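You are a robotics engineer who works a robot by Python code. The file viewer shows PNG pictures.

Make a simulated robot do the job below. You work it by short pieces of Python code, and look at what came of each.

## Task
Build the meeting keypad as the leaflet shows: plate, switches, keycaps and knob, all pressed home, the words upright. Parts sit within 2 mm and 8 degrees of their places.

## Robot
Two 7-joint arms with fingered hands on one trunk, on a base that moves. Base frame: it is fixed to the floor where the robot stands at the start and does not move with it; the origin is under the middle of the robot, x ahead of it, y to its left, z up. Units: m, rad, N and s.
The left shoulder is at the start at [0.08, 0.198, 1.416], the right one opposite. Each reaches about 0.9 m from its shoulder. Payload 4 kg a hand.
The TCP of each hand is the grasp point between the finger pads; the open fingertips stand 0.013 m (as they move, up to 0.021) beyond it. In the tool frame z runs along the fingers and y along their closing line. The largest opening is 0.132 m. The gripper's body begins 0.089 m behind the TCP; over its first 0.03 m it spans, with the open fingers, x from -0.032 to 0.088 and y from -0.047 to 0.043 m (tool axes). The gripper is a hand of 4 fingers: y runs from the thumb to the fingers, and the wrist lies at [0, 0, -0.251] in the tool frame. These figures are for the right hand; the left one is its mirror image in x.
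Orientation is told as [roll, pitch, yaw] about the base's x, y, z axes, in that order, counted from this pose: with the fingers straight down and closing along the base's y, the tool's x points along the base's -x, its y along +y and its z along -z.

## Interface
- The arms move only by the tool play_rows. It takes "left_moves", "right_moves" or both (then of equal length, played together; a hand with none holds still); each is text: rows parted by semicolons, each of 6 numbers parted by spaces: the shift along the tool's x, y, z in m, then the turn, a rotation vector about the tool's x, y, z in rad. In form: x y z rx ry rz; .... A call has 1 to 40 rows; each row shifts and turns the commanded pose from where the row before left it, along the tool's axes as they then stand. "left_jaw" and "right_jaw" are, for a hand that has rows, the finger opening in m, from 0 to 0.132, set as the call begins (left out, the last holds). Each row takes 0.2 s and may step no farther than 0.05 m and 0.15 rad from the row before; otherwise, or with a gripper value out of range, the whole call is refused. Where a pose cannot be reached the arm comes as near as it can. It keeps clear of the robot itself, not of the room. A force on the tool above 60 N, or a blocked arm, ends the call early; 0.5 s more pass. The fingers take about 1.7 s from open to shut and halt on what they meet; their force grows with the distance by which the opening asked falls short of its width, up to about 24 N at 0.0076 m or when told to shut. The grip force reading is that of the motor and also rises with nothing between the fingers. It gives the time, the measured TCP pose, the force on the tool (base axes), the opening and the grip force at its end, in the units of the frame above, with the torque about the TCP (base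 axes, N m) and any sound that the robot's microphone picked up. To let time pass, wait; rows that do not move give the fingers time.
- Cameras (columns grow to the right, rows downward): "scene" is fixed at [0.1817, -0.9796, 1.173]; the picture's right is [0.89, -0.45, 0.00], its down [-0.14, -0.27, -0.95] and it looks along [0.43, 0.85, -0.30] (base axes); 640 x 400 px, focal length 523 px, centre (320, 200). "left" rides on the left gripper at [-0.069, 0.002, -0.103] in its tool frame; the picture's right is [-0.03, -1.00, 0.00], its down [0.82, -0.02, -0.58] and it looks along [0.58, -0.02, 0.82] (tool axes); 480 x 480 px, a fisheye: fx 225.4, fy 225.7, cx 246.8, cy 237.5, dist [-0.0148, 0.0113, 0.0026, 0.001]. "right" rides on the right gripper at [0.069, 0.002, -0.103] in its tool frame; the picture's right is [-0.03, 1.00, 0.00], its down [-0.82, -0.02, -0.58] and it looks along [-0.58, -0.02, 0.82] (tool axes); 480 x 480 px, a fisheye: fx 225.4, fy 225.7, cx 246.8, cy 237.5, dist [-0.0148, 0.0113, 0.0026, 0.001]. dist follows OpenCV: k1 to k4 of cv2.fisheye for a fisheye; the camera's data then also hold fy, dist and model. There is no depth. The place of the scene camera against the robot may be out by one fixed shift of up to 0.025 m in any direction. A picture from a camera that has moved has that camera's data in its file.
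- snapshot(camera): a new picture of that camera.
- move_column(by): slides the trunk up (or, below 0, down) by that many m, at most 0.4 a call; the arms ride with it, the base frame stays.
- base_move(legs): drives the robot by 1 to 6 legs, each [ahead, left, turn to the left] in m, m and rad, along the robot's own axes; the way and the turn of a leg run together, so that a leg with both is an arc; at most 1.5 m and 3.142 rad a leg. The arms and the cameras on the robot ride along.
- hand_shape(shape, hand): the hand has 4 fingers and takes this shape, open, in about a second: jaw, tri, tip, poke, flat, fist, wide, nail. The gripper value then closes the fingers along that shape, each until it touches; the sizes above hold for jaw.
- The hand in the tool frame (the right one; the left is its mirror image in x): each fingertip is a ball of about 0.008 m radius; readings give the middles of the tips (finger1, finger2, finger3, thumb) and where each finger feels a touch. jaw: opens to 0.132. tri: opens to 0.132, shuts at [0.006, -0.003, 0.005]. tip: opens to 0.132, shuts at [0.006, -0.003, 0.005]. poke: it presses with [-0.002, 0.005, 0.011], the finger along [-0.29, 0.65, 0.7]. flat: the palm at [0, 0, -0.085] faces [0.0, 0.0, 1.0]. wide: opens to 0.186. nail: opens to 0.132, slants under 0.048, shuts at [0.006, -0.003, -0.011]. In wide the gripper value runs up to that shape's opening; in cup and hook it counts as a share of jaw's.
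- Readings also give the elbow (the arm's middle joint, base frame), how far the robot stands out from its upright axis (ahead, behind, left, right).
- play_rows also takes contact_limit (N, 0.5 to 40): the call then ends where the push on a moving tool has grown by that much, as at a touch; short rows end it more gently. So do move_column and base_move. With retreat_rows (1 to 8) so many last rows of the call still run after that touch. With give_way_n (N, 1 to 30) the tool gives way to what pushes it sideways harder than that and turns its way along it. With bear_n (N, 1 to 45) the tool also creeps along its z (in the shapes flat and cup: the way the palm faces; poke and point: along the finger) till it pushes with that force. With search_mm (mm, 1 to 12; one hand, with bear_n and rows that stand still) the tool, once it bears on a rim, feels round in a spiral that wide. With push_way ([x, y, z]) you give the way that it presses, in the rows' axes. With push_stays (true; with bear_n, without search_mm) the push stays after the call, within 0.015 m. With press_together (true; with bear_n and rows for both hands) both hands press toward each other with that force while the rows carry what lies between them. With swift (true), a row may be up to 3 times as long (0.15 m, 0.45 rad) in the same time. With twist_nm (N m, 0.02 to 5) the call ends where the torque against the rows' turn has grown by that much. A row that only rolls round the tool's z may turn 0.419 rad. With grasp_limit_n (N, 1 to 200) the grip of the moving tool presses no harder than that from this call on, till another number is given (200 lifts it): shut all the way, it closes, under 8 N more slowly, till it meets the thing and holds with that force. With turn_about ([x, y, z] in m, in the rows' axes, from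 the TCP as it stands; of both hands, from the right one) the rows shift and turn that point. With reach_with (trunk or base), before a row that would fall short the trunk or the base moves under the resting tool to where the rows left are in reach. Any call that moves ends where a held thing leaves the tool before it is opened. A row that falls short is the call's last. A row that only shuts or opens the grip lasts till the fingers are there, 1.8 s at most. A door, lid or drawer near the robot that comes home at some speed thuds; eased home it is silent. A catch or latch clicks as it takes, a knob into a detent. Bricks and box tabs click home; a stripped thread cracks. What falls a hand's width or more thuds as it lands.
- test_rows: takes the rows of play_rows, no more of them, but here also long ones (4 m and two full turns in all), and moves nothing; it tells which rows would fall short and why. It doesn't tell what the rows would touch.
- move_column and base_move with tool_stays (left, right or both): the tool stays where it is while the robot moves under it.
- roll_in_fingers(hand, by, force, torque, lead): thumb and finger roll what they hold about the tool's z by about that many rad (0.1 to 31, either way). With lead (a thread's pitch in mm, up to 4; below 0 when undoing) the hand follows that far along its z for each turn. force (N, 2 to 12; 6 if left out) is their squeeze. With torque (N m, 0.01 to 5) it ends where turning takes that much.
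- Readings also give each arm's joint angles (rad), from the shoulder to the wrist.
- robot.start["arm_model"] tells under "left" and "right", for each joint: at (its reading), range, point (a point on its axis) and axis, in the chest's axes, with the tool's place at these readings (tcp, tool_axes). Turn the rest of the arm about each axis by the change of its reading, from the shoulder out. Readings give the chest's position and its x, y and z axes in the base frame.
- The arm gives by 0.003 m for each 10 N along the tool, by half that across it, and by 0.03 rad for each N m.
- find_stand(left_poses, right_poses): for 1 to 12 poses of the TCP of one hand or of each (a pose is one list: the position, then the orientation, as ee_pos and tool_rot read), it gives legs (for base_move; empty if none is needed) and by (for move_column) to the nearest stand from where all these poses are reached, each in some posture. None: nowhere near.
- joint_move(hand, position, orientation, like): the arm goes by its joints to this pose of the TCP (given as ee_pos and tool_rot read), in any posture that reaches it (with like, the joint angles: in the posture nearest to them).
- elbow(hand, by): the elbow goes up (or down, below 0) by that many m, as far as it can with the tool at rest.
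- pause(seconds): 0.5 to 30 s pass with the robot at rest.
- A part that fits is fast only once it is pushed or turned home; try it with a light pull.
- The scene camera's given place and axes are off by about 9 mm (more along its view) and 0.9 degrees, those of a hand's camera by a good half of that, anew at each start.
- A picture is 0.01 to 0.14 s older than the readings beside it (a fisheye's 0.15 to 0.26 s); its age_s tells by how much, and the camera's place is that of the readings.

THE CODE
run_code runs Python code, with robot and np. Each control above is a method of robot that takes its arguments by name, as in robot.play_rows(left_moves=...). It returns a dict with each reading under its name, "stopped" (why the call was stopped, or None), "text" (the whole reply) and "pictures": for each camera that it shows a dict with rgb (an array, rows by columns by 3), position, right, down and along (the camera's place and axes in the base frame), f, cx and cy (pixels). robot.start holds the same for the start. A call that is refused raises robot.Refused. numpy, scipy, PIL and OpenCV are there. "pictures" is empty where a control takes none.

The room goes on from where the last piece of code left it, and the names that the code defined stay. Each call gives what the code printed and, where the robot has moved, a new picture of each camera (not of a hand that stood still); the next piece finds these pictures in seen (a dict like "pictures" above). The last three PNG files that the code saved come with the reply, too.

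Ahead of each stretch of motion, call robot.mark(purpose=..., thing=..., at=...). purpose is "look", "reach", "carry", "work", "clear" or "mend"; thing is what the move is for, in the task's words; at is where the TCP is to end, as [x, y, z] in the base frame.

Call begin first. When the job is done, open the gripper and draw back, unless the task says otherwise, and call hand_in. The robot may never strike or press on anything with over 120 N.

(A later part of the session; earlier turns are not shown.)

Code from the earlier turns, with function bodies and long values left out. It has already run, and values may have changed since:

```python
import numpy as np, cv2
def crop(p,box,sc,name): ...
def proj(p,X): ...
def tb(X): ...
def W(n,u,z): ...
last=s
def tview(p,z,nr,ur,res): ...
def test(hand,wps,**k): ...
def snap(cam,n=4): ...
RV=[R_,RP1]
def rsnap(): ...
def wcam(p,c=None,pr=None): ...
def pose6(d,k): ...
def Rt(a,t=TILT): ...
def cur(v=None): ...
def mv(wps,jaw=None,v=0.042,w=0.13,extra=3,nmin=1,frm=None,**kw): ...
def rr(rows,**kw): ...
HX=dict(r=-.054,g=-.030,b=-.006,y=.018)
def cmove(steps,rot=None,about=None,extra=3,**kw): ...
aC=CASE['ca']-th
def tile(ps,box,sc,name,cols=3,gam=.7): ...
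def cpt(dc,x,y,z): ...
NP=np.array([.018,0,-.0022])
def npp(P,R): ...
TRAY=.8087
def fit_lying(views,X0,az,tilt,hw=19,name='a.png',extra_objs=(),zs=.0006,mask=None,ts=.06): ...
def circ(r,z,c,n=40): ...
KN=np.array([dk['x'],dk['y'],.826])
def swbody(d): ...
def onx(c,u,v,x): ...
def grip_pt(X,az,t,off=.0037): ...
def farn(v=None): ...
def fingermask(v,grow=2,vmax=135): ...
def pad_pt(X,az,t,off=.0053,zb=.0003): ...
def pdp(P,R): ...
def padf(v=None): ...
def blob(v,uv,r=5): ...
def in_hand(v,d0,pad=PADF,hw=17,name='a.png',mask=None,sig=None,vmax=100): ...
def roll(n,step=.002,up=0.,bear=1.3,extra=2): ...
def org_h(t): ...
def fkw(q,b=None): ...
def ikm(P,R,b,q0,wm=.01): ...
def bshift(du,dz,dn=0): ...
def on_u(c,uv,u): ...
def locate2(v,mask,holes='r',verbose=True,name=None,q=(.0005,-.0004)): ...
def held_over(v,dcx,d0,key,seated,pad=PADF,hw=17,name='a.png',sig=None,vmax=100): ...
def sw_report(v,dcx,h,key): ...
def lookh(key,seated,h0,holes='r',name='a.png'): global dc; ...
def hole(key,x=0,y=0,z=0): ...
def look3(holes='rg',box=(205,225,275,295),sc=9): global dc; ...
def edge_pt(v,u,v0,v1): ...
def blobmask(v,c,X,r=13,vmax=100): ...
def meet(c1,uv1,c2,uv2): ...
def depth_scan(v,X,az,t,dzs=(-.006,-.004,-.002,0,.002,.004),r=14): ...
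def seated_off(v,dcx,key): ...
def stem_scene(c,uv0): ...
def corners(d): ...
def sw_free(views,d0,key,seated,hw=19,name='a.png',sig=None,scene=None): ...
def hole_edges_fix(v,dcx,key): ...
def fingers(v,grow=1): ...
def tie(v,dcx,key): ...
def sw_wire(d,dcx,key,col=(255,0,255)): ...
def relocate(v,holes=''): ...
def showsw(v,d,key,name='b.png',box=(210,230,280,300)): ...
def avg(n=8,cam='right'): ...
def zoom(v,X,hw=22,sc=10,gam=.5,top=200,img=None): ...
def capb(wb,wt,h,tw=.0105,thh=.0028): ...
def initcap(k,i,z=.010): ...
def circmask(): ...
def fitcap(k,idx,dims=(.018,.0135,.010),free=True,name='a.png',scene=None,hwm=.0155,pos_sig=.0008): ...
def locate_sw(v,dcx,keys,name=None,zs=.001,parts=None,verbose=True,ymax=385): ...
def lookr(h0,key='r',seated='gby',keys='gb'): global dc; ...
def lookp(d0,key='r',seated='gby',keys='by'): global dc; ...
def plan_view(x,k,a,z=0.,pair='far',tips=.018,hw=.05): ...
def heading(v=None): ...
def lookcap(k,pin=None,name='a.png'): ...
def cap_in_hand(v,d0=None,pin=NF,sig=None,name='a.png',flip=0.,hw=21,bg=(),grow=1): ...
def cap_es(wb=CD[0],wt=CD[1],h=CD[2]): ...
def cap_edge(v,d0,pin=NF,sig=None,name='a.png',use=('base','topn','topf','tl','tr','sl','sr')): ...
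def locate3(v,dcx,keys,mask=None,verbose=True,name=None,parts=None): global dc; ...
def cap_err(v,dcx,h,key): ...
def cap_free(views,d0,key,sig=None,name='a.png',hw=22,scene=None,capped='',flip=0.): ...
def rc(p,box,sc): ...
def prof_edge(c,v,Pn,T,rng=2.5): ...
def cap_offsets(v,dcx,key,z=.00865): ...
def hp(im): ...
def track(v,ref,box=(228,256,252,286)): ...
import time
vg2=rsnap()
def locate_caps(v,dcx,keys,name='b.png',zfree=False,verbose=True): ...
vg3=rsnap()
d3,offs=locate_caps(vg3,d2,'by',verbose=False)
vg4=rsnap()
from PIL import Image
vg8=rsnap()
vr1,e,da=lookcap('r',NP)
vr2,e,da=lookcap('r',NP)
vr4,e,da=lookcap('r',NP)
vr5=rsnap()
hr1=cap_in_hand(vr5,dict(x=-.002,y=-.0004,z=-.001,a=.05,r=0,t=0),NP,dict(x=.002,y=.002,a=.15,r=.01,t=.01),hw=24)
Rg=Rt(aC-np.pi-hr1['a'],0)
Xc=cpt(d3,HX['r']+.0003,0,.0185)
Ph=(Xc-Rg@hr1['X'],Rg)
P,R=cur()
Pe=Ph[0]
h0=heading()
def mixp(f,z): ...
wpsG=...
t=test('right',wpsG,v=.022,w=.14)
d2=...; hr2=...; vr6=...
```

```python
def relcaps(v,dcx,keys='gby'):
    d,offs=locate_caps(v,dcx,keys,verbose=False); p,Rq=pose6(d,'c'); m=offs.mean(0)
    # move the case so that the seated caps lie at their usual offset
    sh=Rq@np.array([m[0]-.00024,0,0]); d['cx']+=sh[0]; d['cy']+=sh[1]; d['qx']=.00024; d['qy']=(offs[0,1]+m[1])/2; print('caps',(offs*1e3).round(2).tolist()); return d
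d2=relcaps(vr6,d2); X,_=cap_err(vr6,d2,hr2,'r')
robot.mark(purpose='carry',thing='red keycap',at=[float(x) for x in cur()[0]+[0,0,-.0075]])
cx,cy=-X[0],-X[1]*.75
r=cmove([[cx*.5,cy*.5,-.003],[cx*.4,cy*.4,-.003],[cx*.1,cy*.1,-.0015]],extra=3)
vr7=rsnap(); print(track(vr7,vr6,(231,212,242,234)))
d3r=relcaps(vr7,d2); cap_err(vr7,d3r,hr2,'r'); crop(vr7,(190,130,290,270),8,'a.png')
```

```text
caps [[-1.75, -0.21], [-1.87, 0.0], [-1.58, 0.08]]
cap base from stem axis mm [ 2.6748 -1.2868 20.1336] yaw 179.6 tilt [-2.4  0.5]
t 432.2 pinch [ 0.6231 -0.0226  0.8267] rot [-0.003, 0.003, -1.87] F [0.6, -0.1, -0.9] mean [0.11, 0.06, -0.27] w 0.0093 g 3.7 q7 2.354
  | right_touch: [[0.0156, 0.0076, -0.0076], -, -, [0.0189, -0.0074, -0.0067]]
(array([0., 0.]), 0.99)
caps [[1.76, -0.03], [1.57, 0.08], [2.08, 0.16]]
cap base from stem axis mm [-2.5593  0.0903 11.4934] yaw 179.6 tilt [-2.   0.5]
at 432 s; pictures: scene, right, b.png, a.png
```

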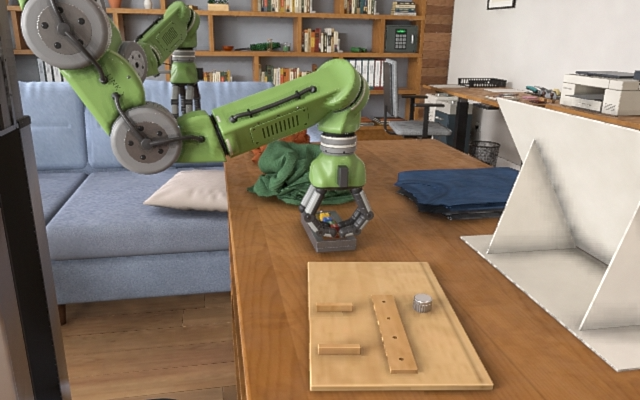

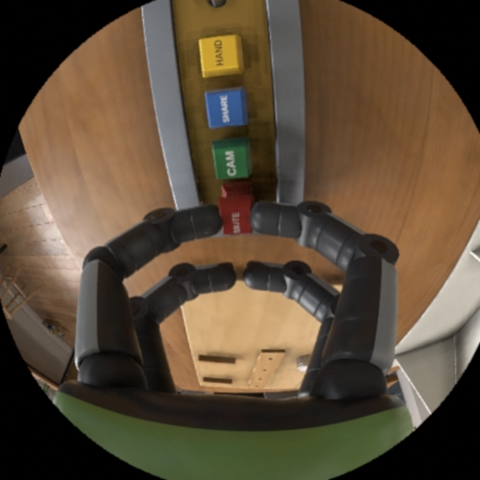

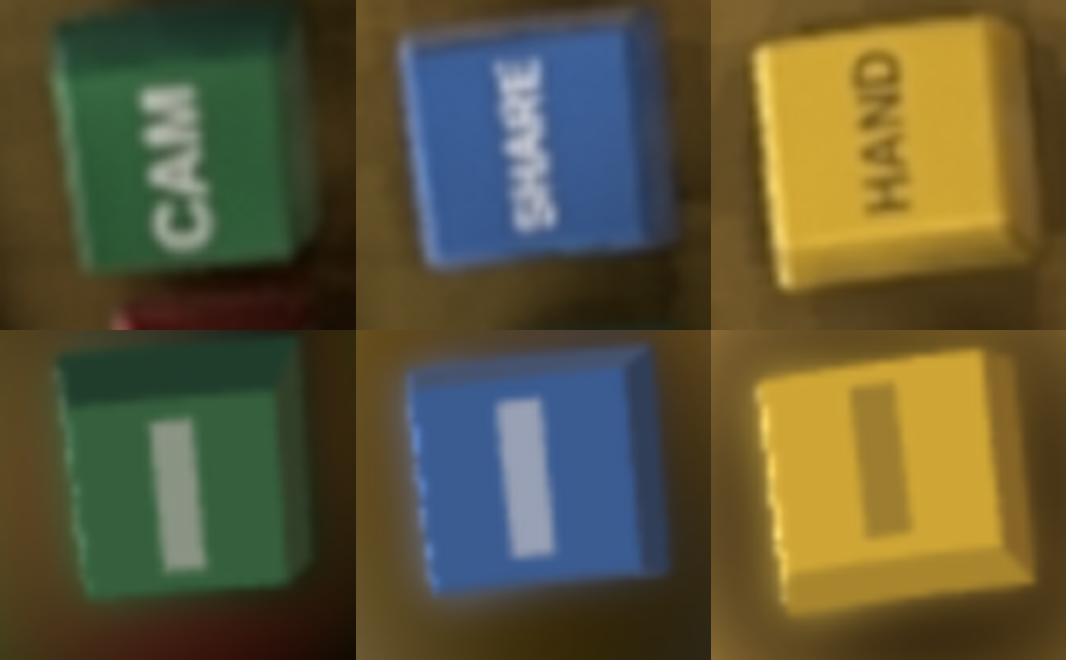

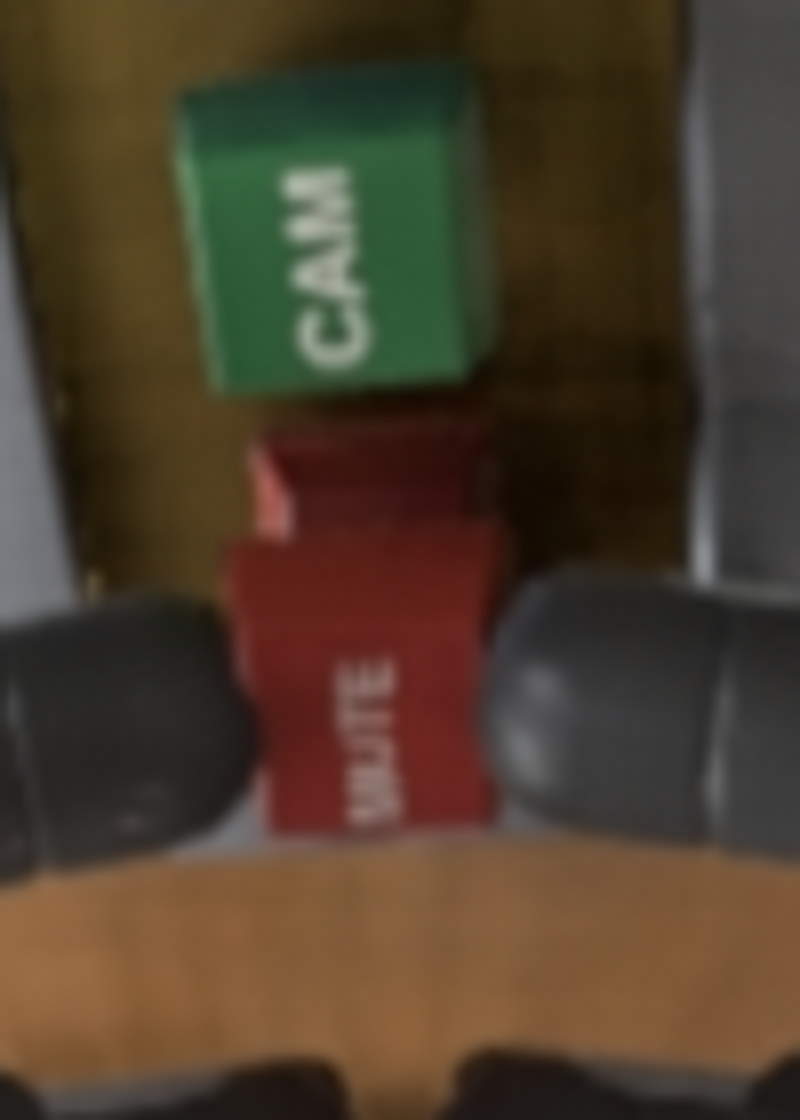

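```python
time.sleep(.5)
vr8=rsnap(); print(track(vr8,vr7,(213,140,250,178)))
d3r=relcaps(vr8,d3r); cap_err(vr8,d3r,hr2,'r'); print(tb(cur()[0]), tb(cur(vr7)[0]), tb(cur(vr6)[0]))
tile([vg3,vr6,vr8],(205,135,270,260),6,'a.png')
```

```text
(array([0., 0.]), 1.0)
caps [[0.17, -0.05], [0.01, 0.02], [0.16, 0.21]]
cap base from stem axis mm [-2.4318  0.1059 11.5045] yaw 179.6 tilt [-2.   0.5]
[ 0.6228 -0.0406  0.8317] [ 0.6228 -0.0406  0.8317] [ 0.6238 -0.0368  0.8409]
at 432 s; pictures: b.png, a.png
```

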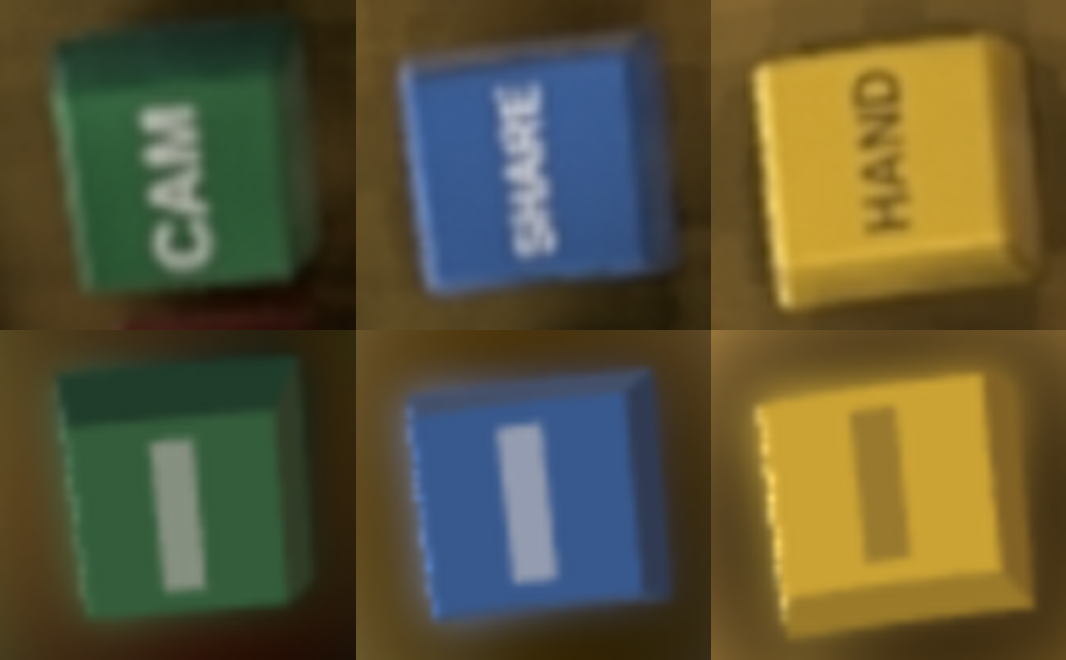

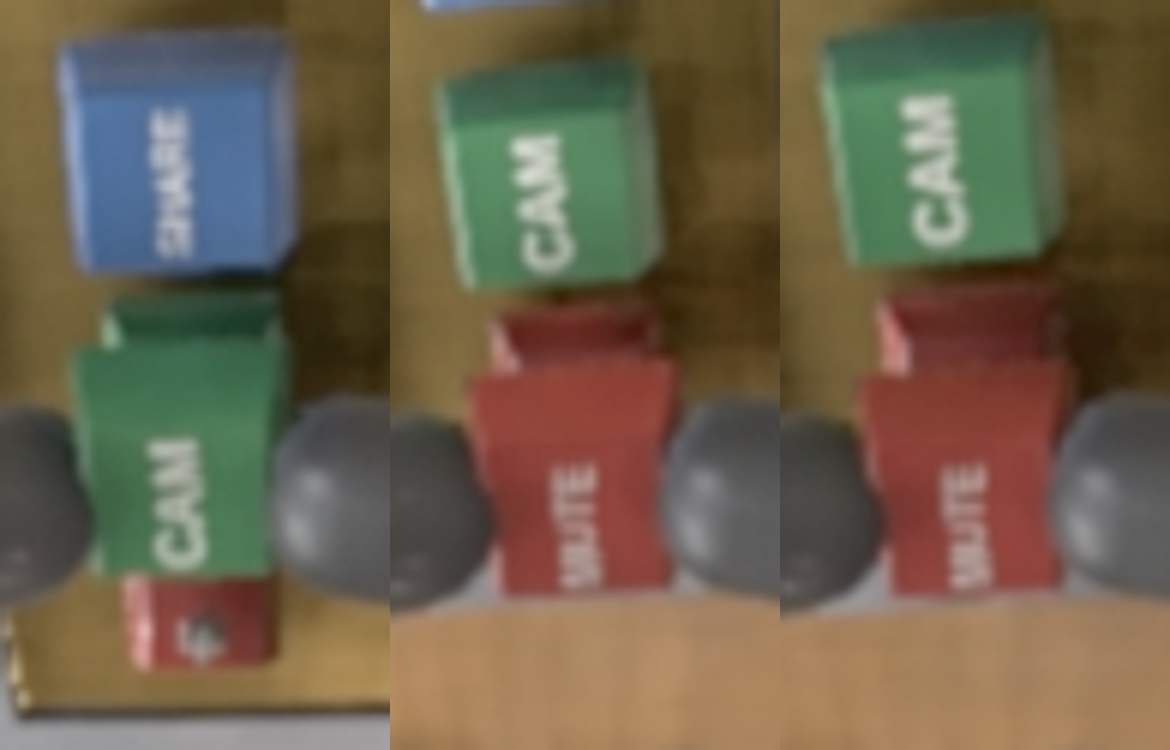

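```python
r=cmove([[.001,0,-.0003],[.0008,0,-.0003]],extra=3)
time.sleep(.3)
vr9=rsnap(); print(track(vr9,vr6,(231,212,242,234)))
d4r=relcaps(vr9,d3r); cap_err(vr9,d4r,hr2,'r'); tile([vg3,vr8,vr9],(205,135,270,260),6,'a.png')
```

```text
t 433.3 pinch [ 0.6225 -0.0202  0.8256] rot [-0.003, 0.003, -1.87] F [0.2, 0.4, 0.1] mean [0.01, 0.17, -0.06] w 0.0093 g 3.4 q7 2.367
  | right_touch: [[0.0162, 0.0085, -0.0066], -, -, [0.0195, -0.0075, -0.0073]]
(array([0., 0.]), 1.0)
caps [[-0.02, -0.05], [-0.02, 0.04], [-0.05, 0.12]]
cap base from stem axis mm [ 0.2962  0.2166 10.5543] yaw 179.6 tilt [-2.   0.5]
at 433 s; pictures: scene, b.png, a.png
```

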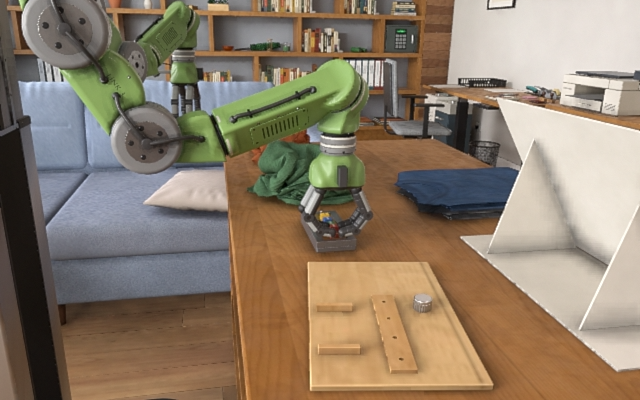

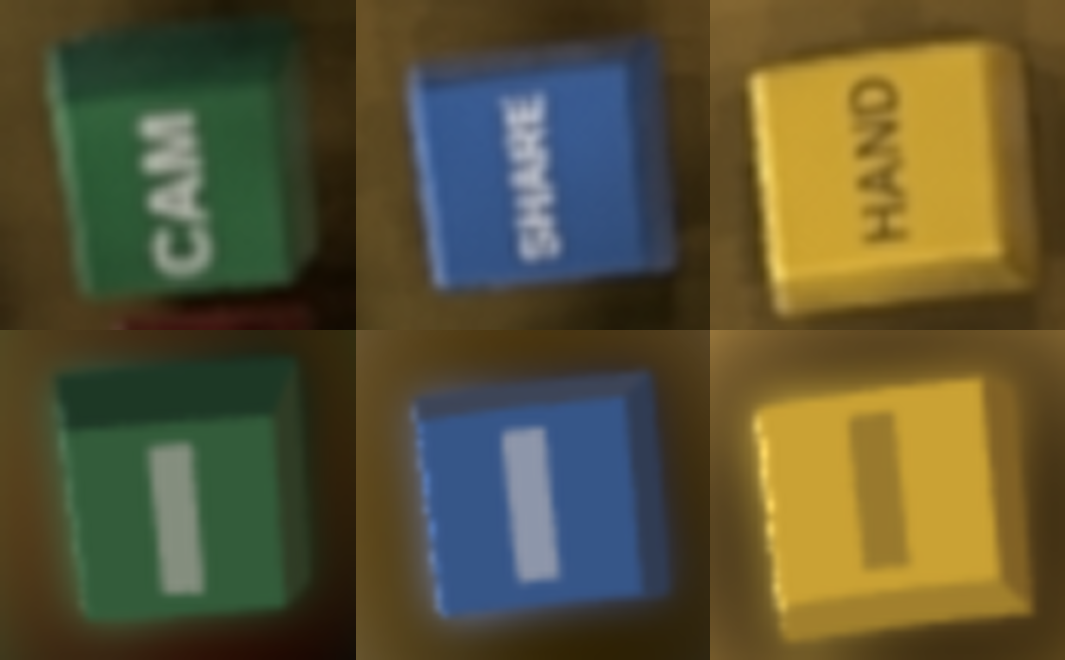

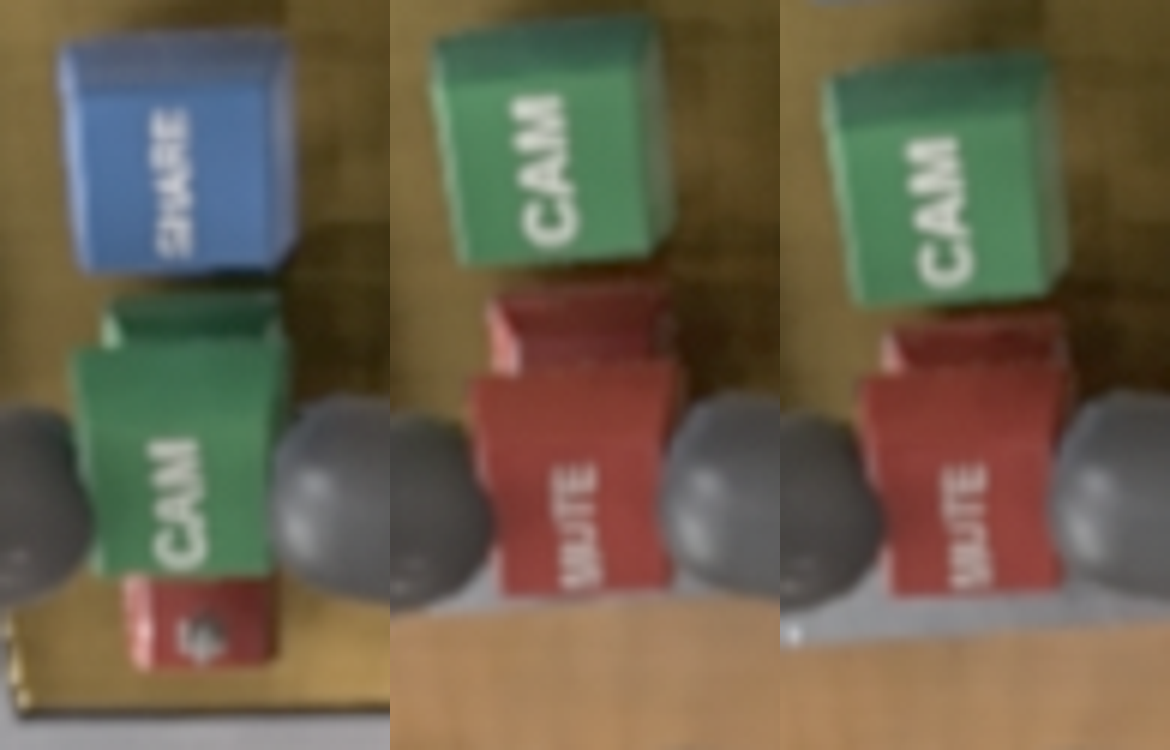

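```python
robot.mark(purpose='carry',thing='red keycap',at=[float(x) for x in cur()[0]+[0,0,-.005]])
r=cmove([[0,0,-.001]]*7,extra=3,contact_limit=3)
time.sleep(.3)
vr10=rsnap(); print(track(vr10,vr6,(231,212,242,234)))
d5r=relcaps(vr10,d4r); cap_err(vr10,d5r,hr2,'r'); tile([vg4,vr9,vr10],(205,135,270,260),6,'a.png')
```

```text
t 435.4 pinch [ 0.6227 -0.0196  0.8217] rot [-0.003, 0.001, -1.87] F [0.6, 0.9, -1.2] mean None w 0.0092 g 3.7 q7 2.381
  | right_touch: [[0.0151, 0.0089, -0.0059], -, -, [0.018, -0.0069, -0.0082]]
  | heard: snap
  | stopped in row 8 (right hand): the force on the tool changed by as much as was asked; the commanded pose now lies on the row's line, as far along as the tool got
(array([ 0.375, -0.25 ]), 0.88)
caps [[0.52, -0.02], [0.45, 0.15], [0.34, 0.13]]
cap base from stem axis mm [0.6511 0.0579 6.7995] yaw 179.5 tilt [-2.1  0.5]
at 435 s; pictures: scene, right, b.png, a.png
```

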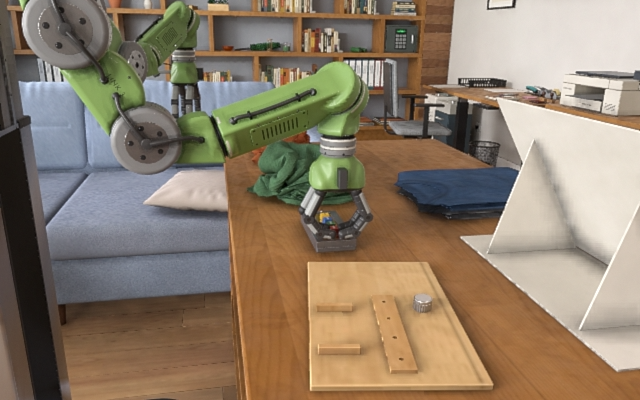

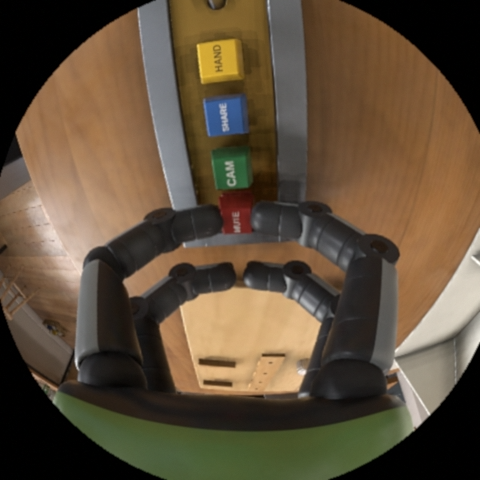

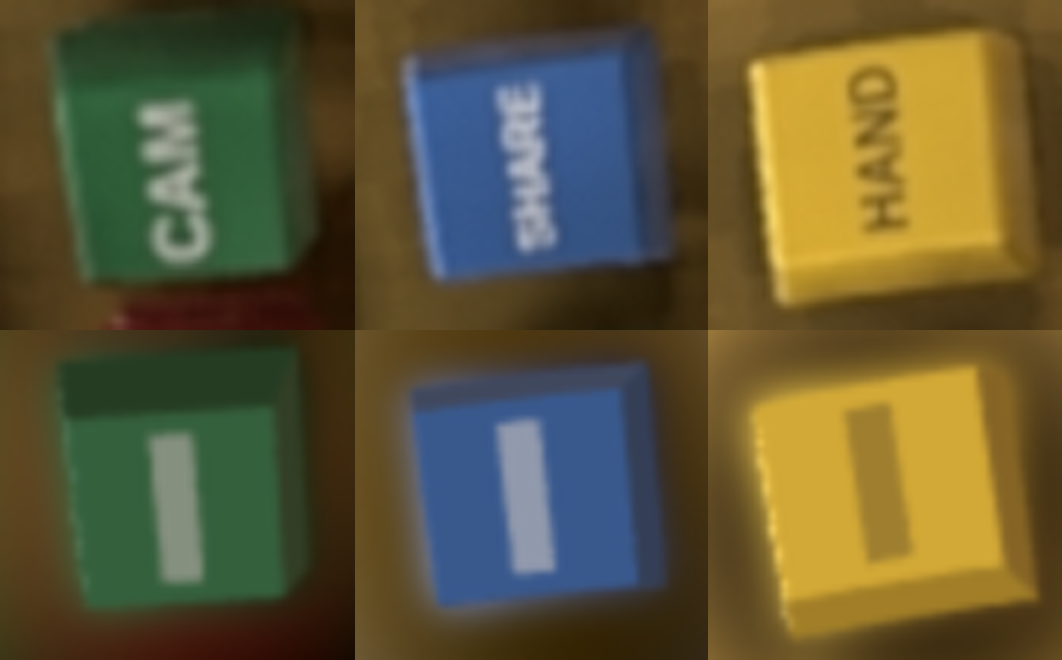

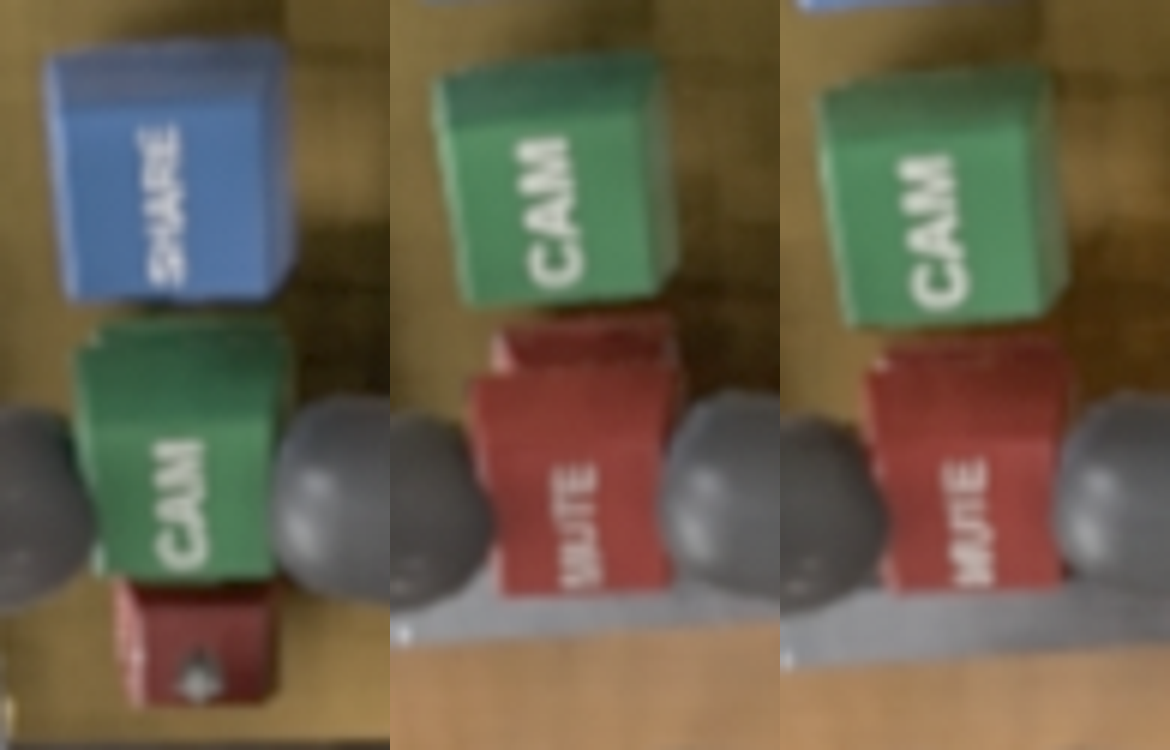

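```python
robot.mark(purpose='work',thing='red keycap',at=[float(x) for x in cur()[0]+[0,0,-.002]])
r=rr([[0,0,0]]*6,bear_n=9,grasp_limit_n=7,right_jaw=.008)
vr11=rsnap(); print(track(vr11,vr6,(231,212,242,234)))
robot.mark(purpose='work',thing='red keycap',at=[float(x) for x in cur()[0]+[0,0,.005]])
r=rr([[0,0,-.002],[0,0,-.0025],[0,0,-.002],[0,0,-.0013],[0,0,-.001]]+[[0,0,0]]*3)
vr12=rsnap(); print(track(vr12,vr6,(231,212,242,234)))
d6r=relcaps(vr12,d5r); cap_err(vr12,d6r,hr2,'r'); tile([vr10,vr11,vr12],(205,135,270,260),6,'a.png')
```

```text
t 436.9 pinch [ 0.6244 -0.0202  0.8202] rot [0.001, 0.005, -1.873] F [-0.2, 0.2, 8.2] mean [-0.77, -0.12, 7.29] w 0.0098 g 6.1 q7 2.395
  | right_touch: [[0.0177, 0.0076, -0.0053], -, -, [0.0219, -0.0086, -0.0044]]
(array([-1.5  ,  1.375]), 0.94)
t 439.0 pinch [ 0.6228 -0.0204  0.8248] rot [-0.004, 0.0, -1.872] F [1.6, -0.5, -2.0] mean [0.99, 0.28, -1.67] w 0.0088 g 3.0 q7 2.37
  | right_touch: [[0.0175, 0.0078, -0.0074], -, -, [0.0182, -0.0071, -0.0092]]
(array([ 0.25, -4.  ]), 0.91)
caps [[0.1, -0.05], [0.02, 0.02], [0.14, 0.18]]
cap base from stem axis mm [0.0001 0.1003 8.9467] yaw 179.5 tilt [-2.   0.5]
at 439 s; pictures: scene, b.png, a.png
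```

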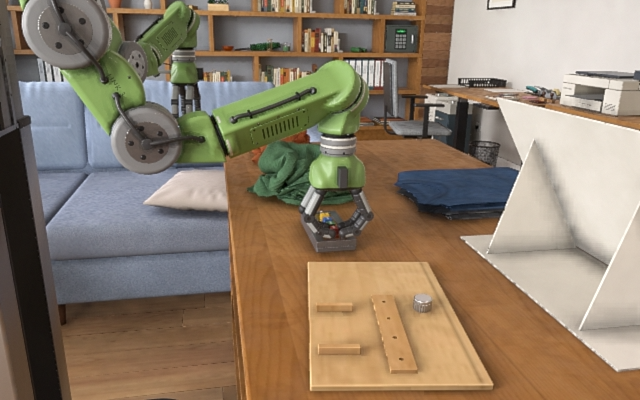

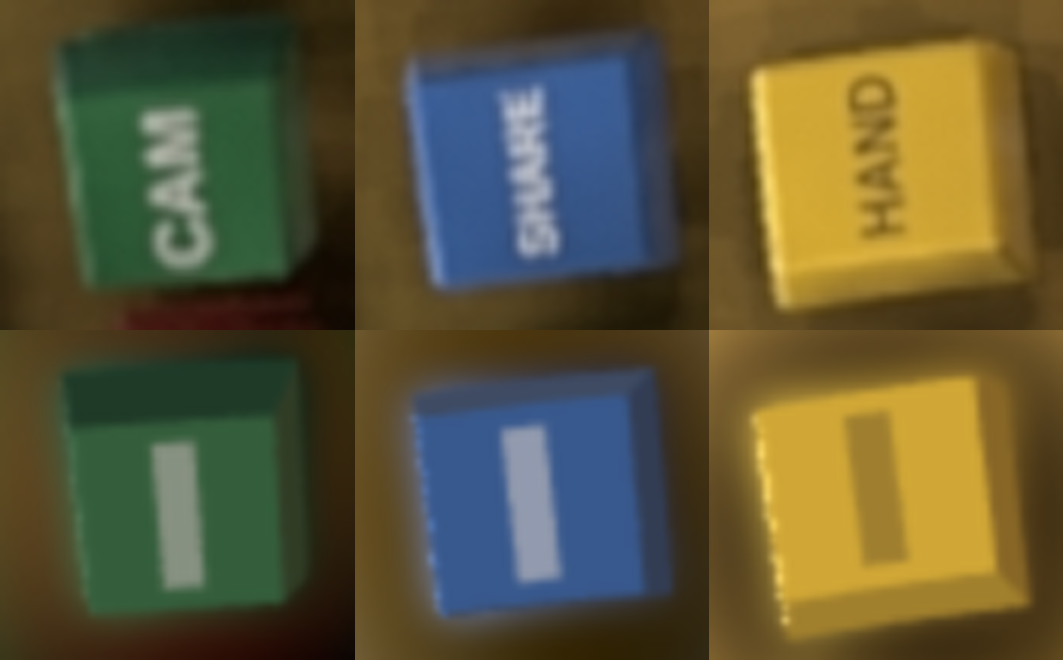

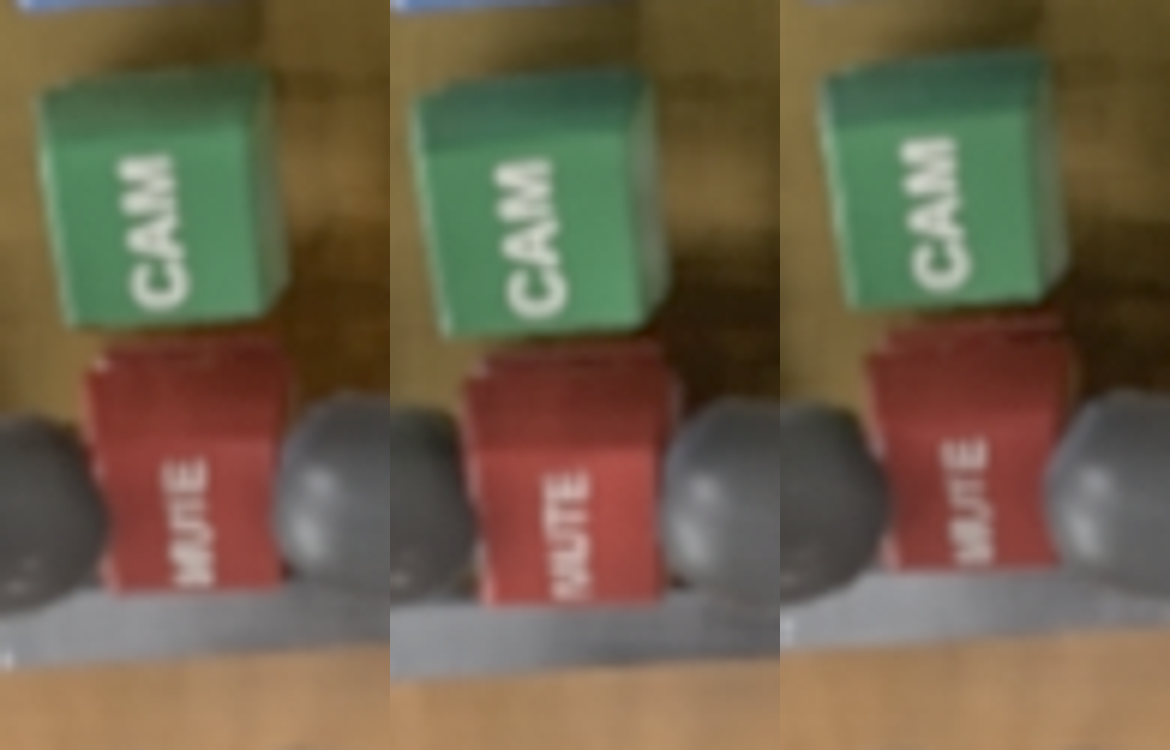

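```python
print(len(RV))
import cv2
ths=[]
for i,x in enumerate(RV[:96]):
    im=cv2.resize(x['rgb'][120:360,120:360],(110,110)).copy(); cv2.putText(im,str(i),(2,12),0,.45,(255,255,0),1); ths.append(im)
while len(ths)%12: ths.append(np.zeros((110,110,3),np.uint8))
Image.fromarray(np.vstack([np.hstack(ths[i:i+12]) for i in range(0,len(ths),12)])).save('a.png')
tile([vg8,vg2,vg4],(210,15,255,65),9,'b.png',gam=.8)
tile([vr1,vr2,vr4],(20,170,90,270),6,'c.png',gam=1)
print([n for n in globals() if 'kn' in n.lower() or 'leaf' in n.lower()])
```

```text
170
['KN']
at 439 s; pictures: a.png, b.png, c.png
```

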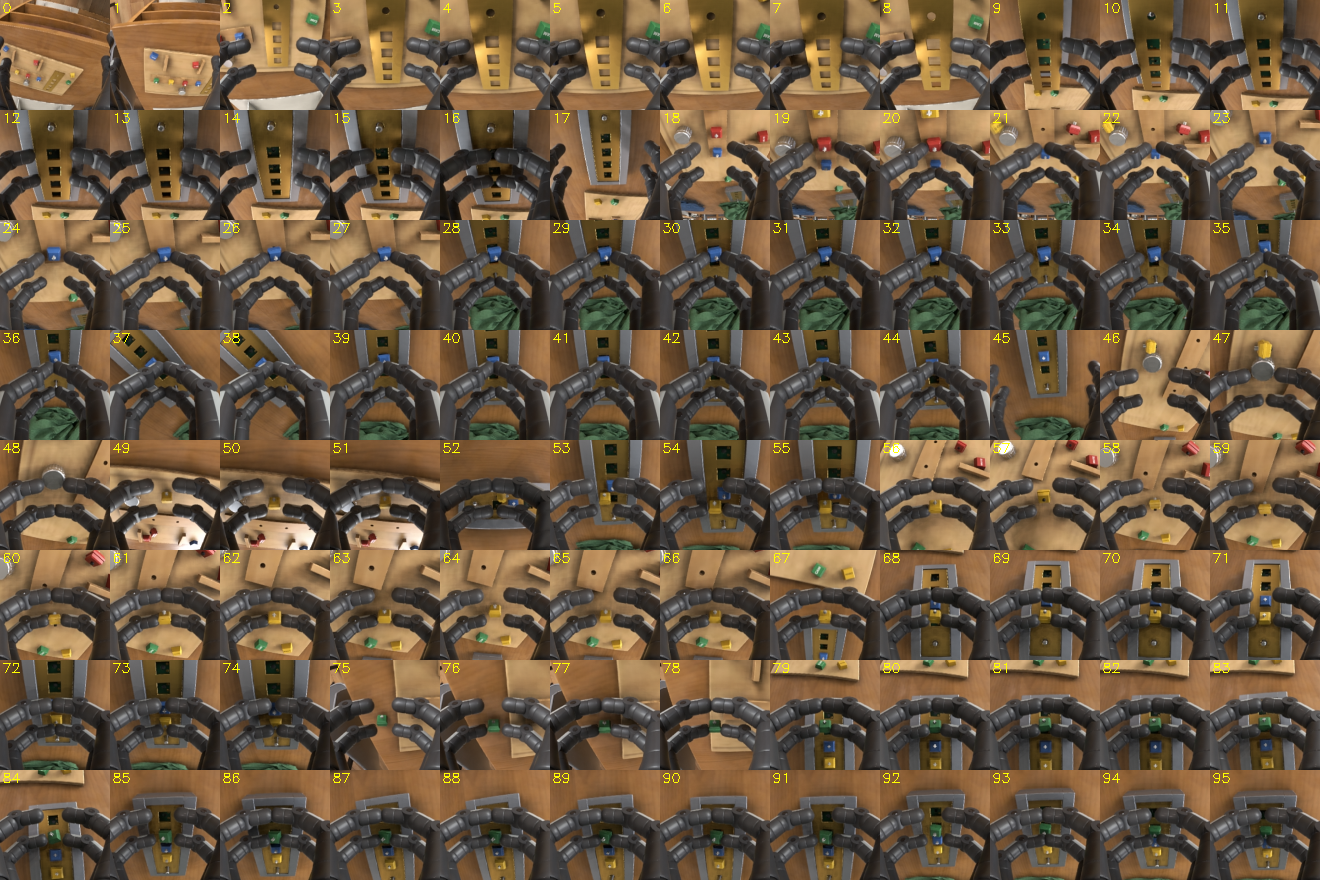

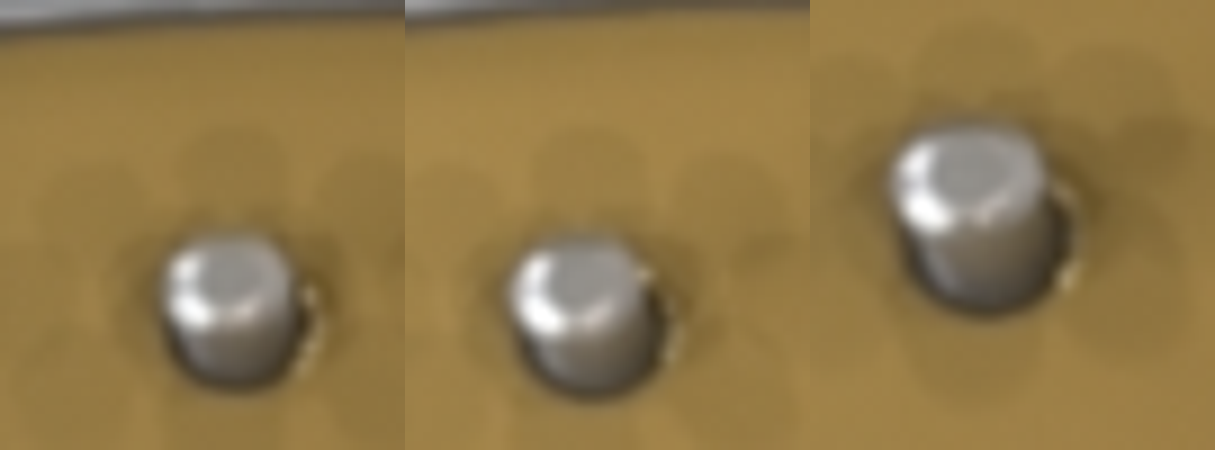

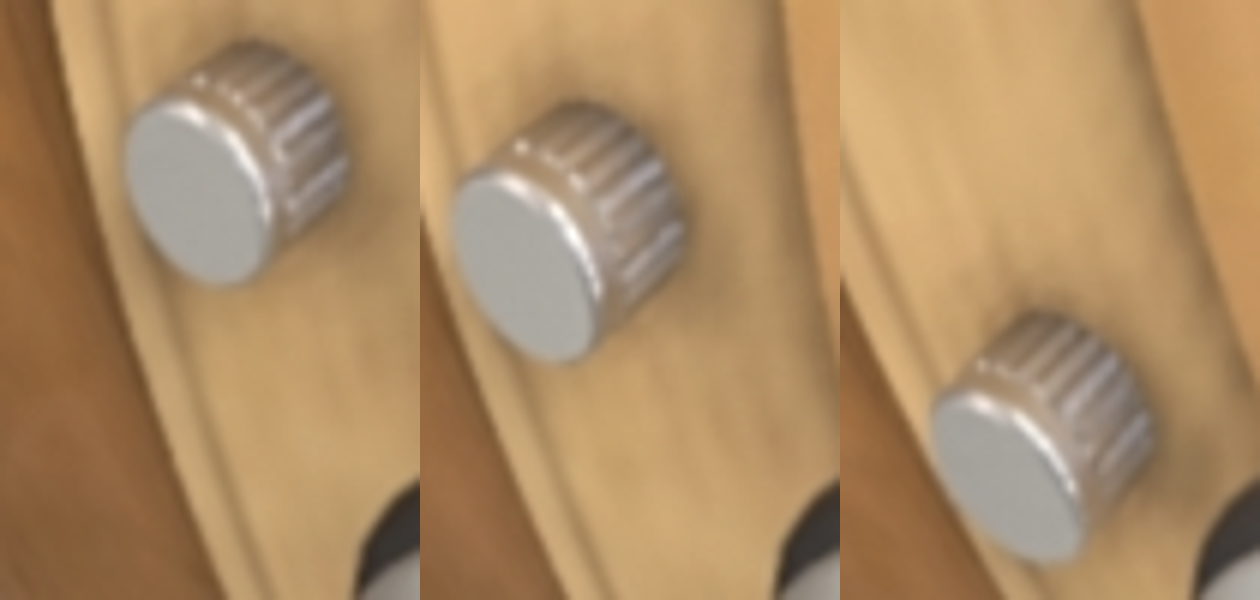

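```python
print(KN)
for i in (46,47,48):
    x=RV[i]; print(i,tb(cur(x)[0]),np.degrees(heading(x)),x['R'][:,2],x['tips'].tolist())
tile([RV[46],RV[47],RV[48]],(150,130,330,320),2,'a.png',gam=.8)
```

```text
[ 0.5806 -0.4766  0.826 ]
46 [ 0.6838 -0.2841  0.845 ] 99.92475228223623 [ 0.005  -0.0005 -1.    ] [[0.018, 0.0223, -0.0117], [-0.018, 0.0236, -0.0105], [-0.0183, -0.0233, -0.0106], [0.0179, -0.0227, -0.0106]]
47 [ 0.6888 -0.2787  0.8172] 99.83576006967819 [ 0.0011  0.0009 -1.    ] [[0.0183, 0.019, -0.0112], [-0.0181, 0.0075, -0.0096], [-0.0187, -0.0074, -0.0109], [0.0171, -0.0208, -0.0102]]
48 [ 0.6928 -0.2476  0.8179] 99.88406283413912 [ 0.002  -0.0002 -1.    ] [[0.0179, 0.0169, -0.0111], [-0.0173, 0.0057, -0.0111], [-0.0177, -0.0059, -0.0119], [0.0178, -0.0167, -0.0112]]
at 439 s; pictures: a.png
```

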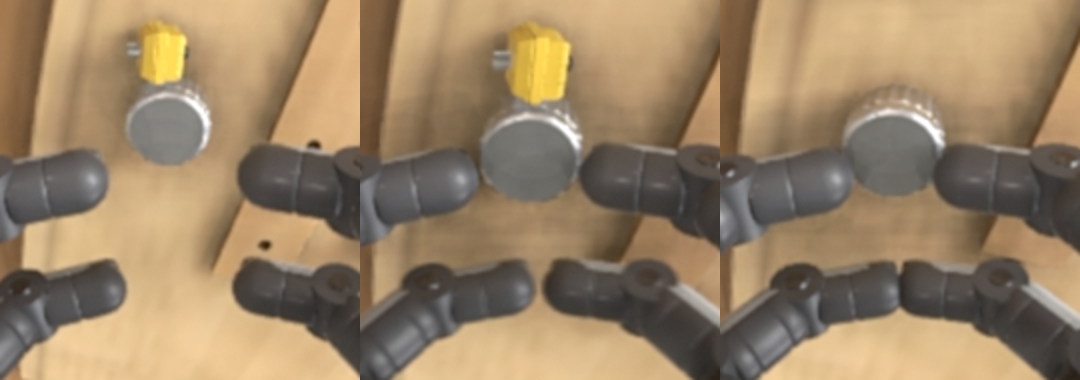

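```python
K0=W(.696,-.266,.826)
views=[vr1,vr2,vr4]; cams=[wcam(x,None,cur(x)) for x in views]
def km(d): return [(c,[circ(d['r'],d['z'],(d['x']+d['x%d'%j],d['y']+d['y%d'%j]),40)]) for j,c in enumerate(cams)]
for x,c in zip(views,cams): print(proj(c,K0))
ims=[]
for x,c in zip((vr1,vr4,RV[48]),(cams[0],cams[2],wcam(RV[48],None,cur(RV[48])))):
    im=tview(c,TRAY,(.63,.76),(-.33,-.20),.00032).copy(); ims.append(im)
ims2=[tview(c,.8257,(.63,.76),(-.33,-.20),.00032).copy() for c in (cams[0],cams[2],wcam(RV[48],None,cur(RV[48])))]
Image.fromarray(np.vstack([np.hstack(ims),np.hstack(ims2)])).save('a.png')
s=snap('scene'); crop(s,(370,255,500,395),7,'b.png')
```

```text
[ 50.7489 205.5408]
[ 36.106  218.2846]
[ 47.0743 252.6499]
at 439 s; pictures: a.png, b.png
```

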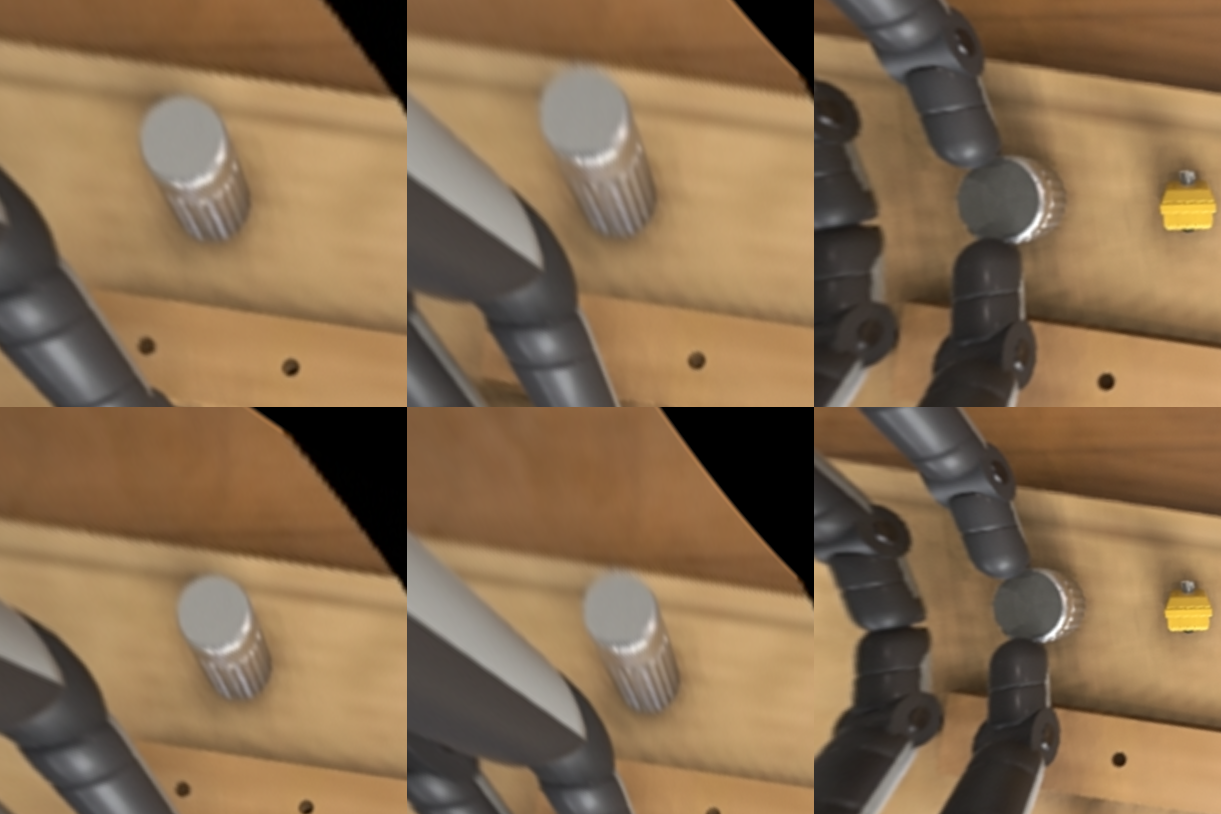

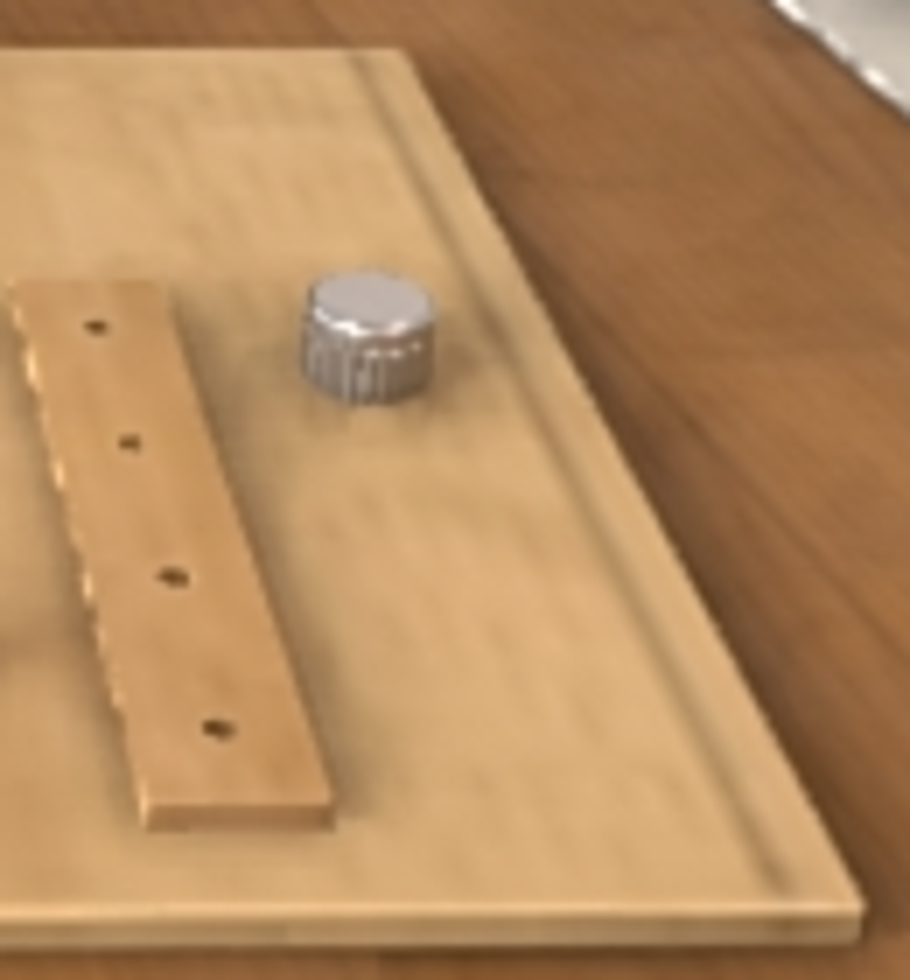

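```python
KB=W(.6944,-.2683,TRAY); aK=np.radians(12); Rk=Rt(aK,0); Phk=npp(KB+[0,0,.025],Rk)
robot.mark(purpose='clear',thing='red keycap',at=[float(x) for x in cur()[0]+[0,0,.016]])
r=rr([[0,0,0],[0,0,0],[0,0,-.002],[0,0,-.006],[0,0,-.008]],right_jaw=.034,grasp_limit_n=20)
vr13=rsnap()
P,R=cur(); Pe=Phk[0]
def mixp(f,z): X=P+(Pe-P)*f; X[2]=z; return X
wpsK=[(mixp(.06,.858),Rt(np.radians(-80),0)),(mixp(.5,.868),Rt(np.radians(-35),0)),(mixp(.95,.85),Rt(aK-.08,0)),Phk]
t=test('right',wpsK,v=.03,w=.13)
if 'every row is in reach' in t['text']:
    robot.mark(purpose='reach',thing='knob',at=[float(x) for x in Phk[0]])
    r=mv(wpsK,v=.03,w=.13,extra=3)
    time.sleep(.3)
    vk1=rsnap(); crop(vk1,(170,130,310,300),6,'a.png')
crop(vr13,(150,0,320,280),4,'b.png')
```

```text
t 441.6 pinch [ 0.6231 -0.0195  0.8405] rot [-0.002, 0.001, -1.872] F [0.5, 0.5, 0.7] mean None w 0.0324 g 0.0 q7 2.304
16 every row is in reach
right fingertips at the last pose, as now bent (base frame): [[0.595, -0.425, 0.843], [0.631, -0.428, 0.843], [0.627, -0.478, 0.843], [0.591, -0.475, 0.842]]
t 445.5 pinch [ 0.6948 -0.2675  0.8265] rot [0.0, -0.005, -0.069] F [-0.2, 0.3, 0.9] mean [0.43, -0.07, -0.37] w 0.0324 g 0.1 q7 0.33
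at 446 s; pictures: scene, right, a.png, b.png
```

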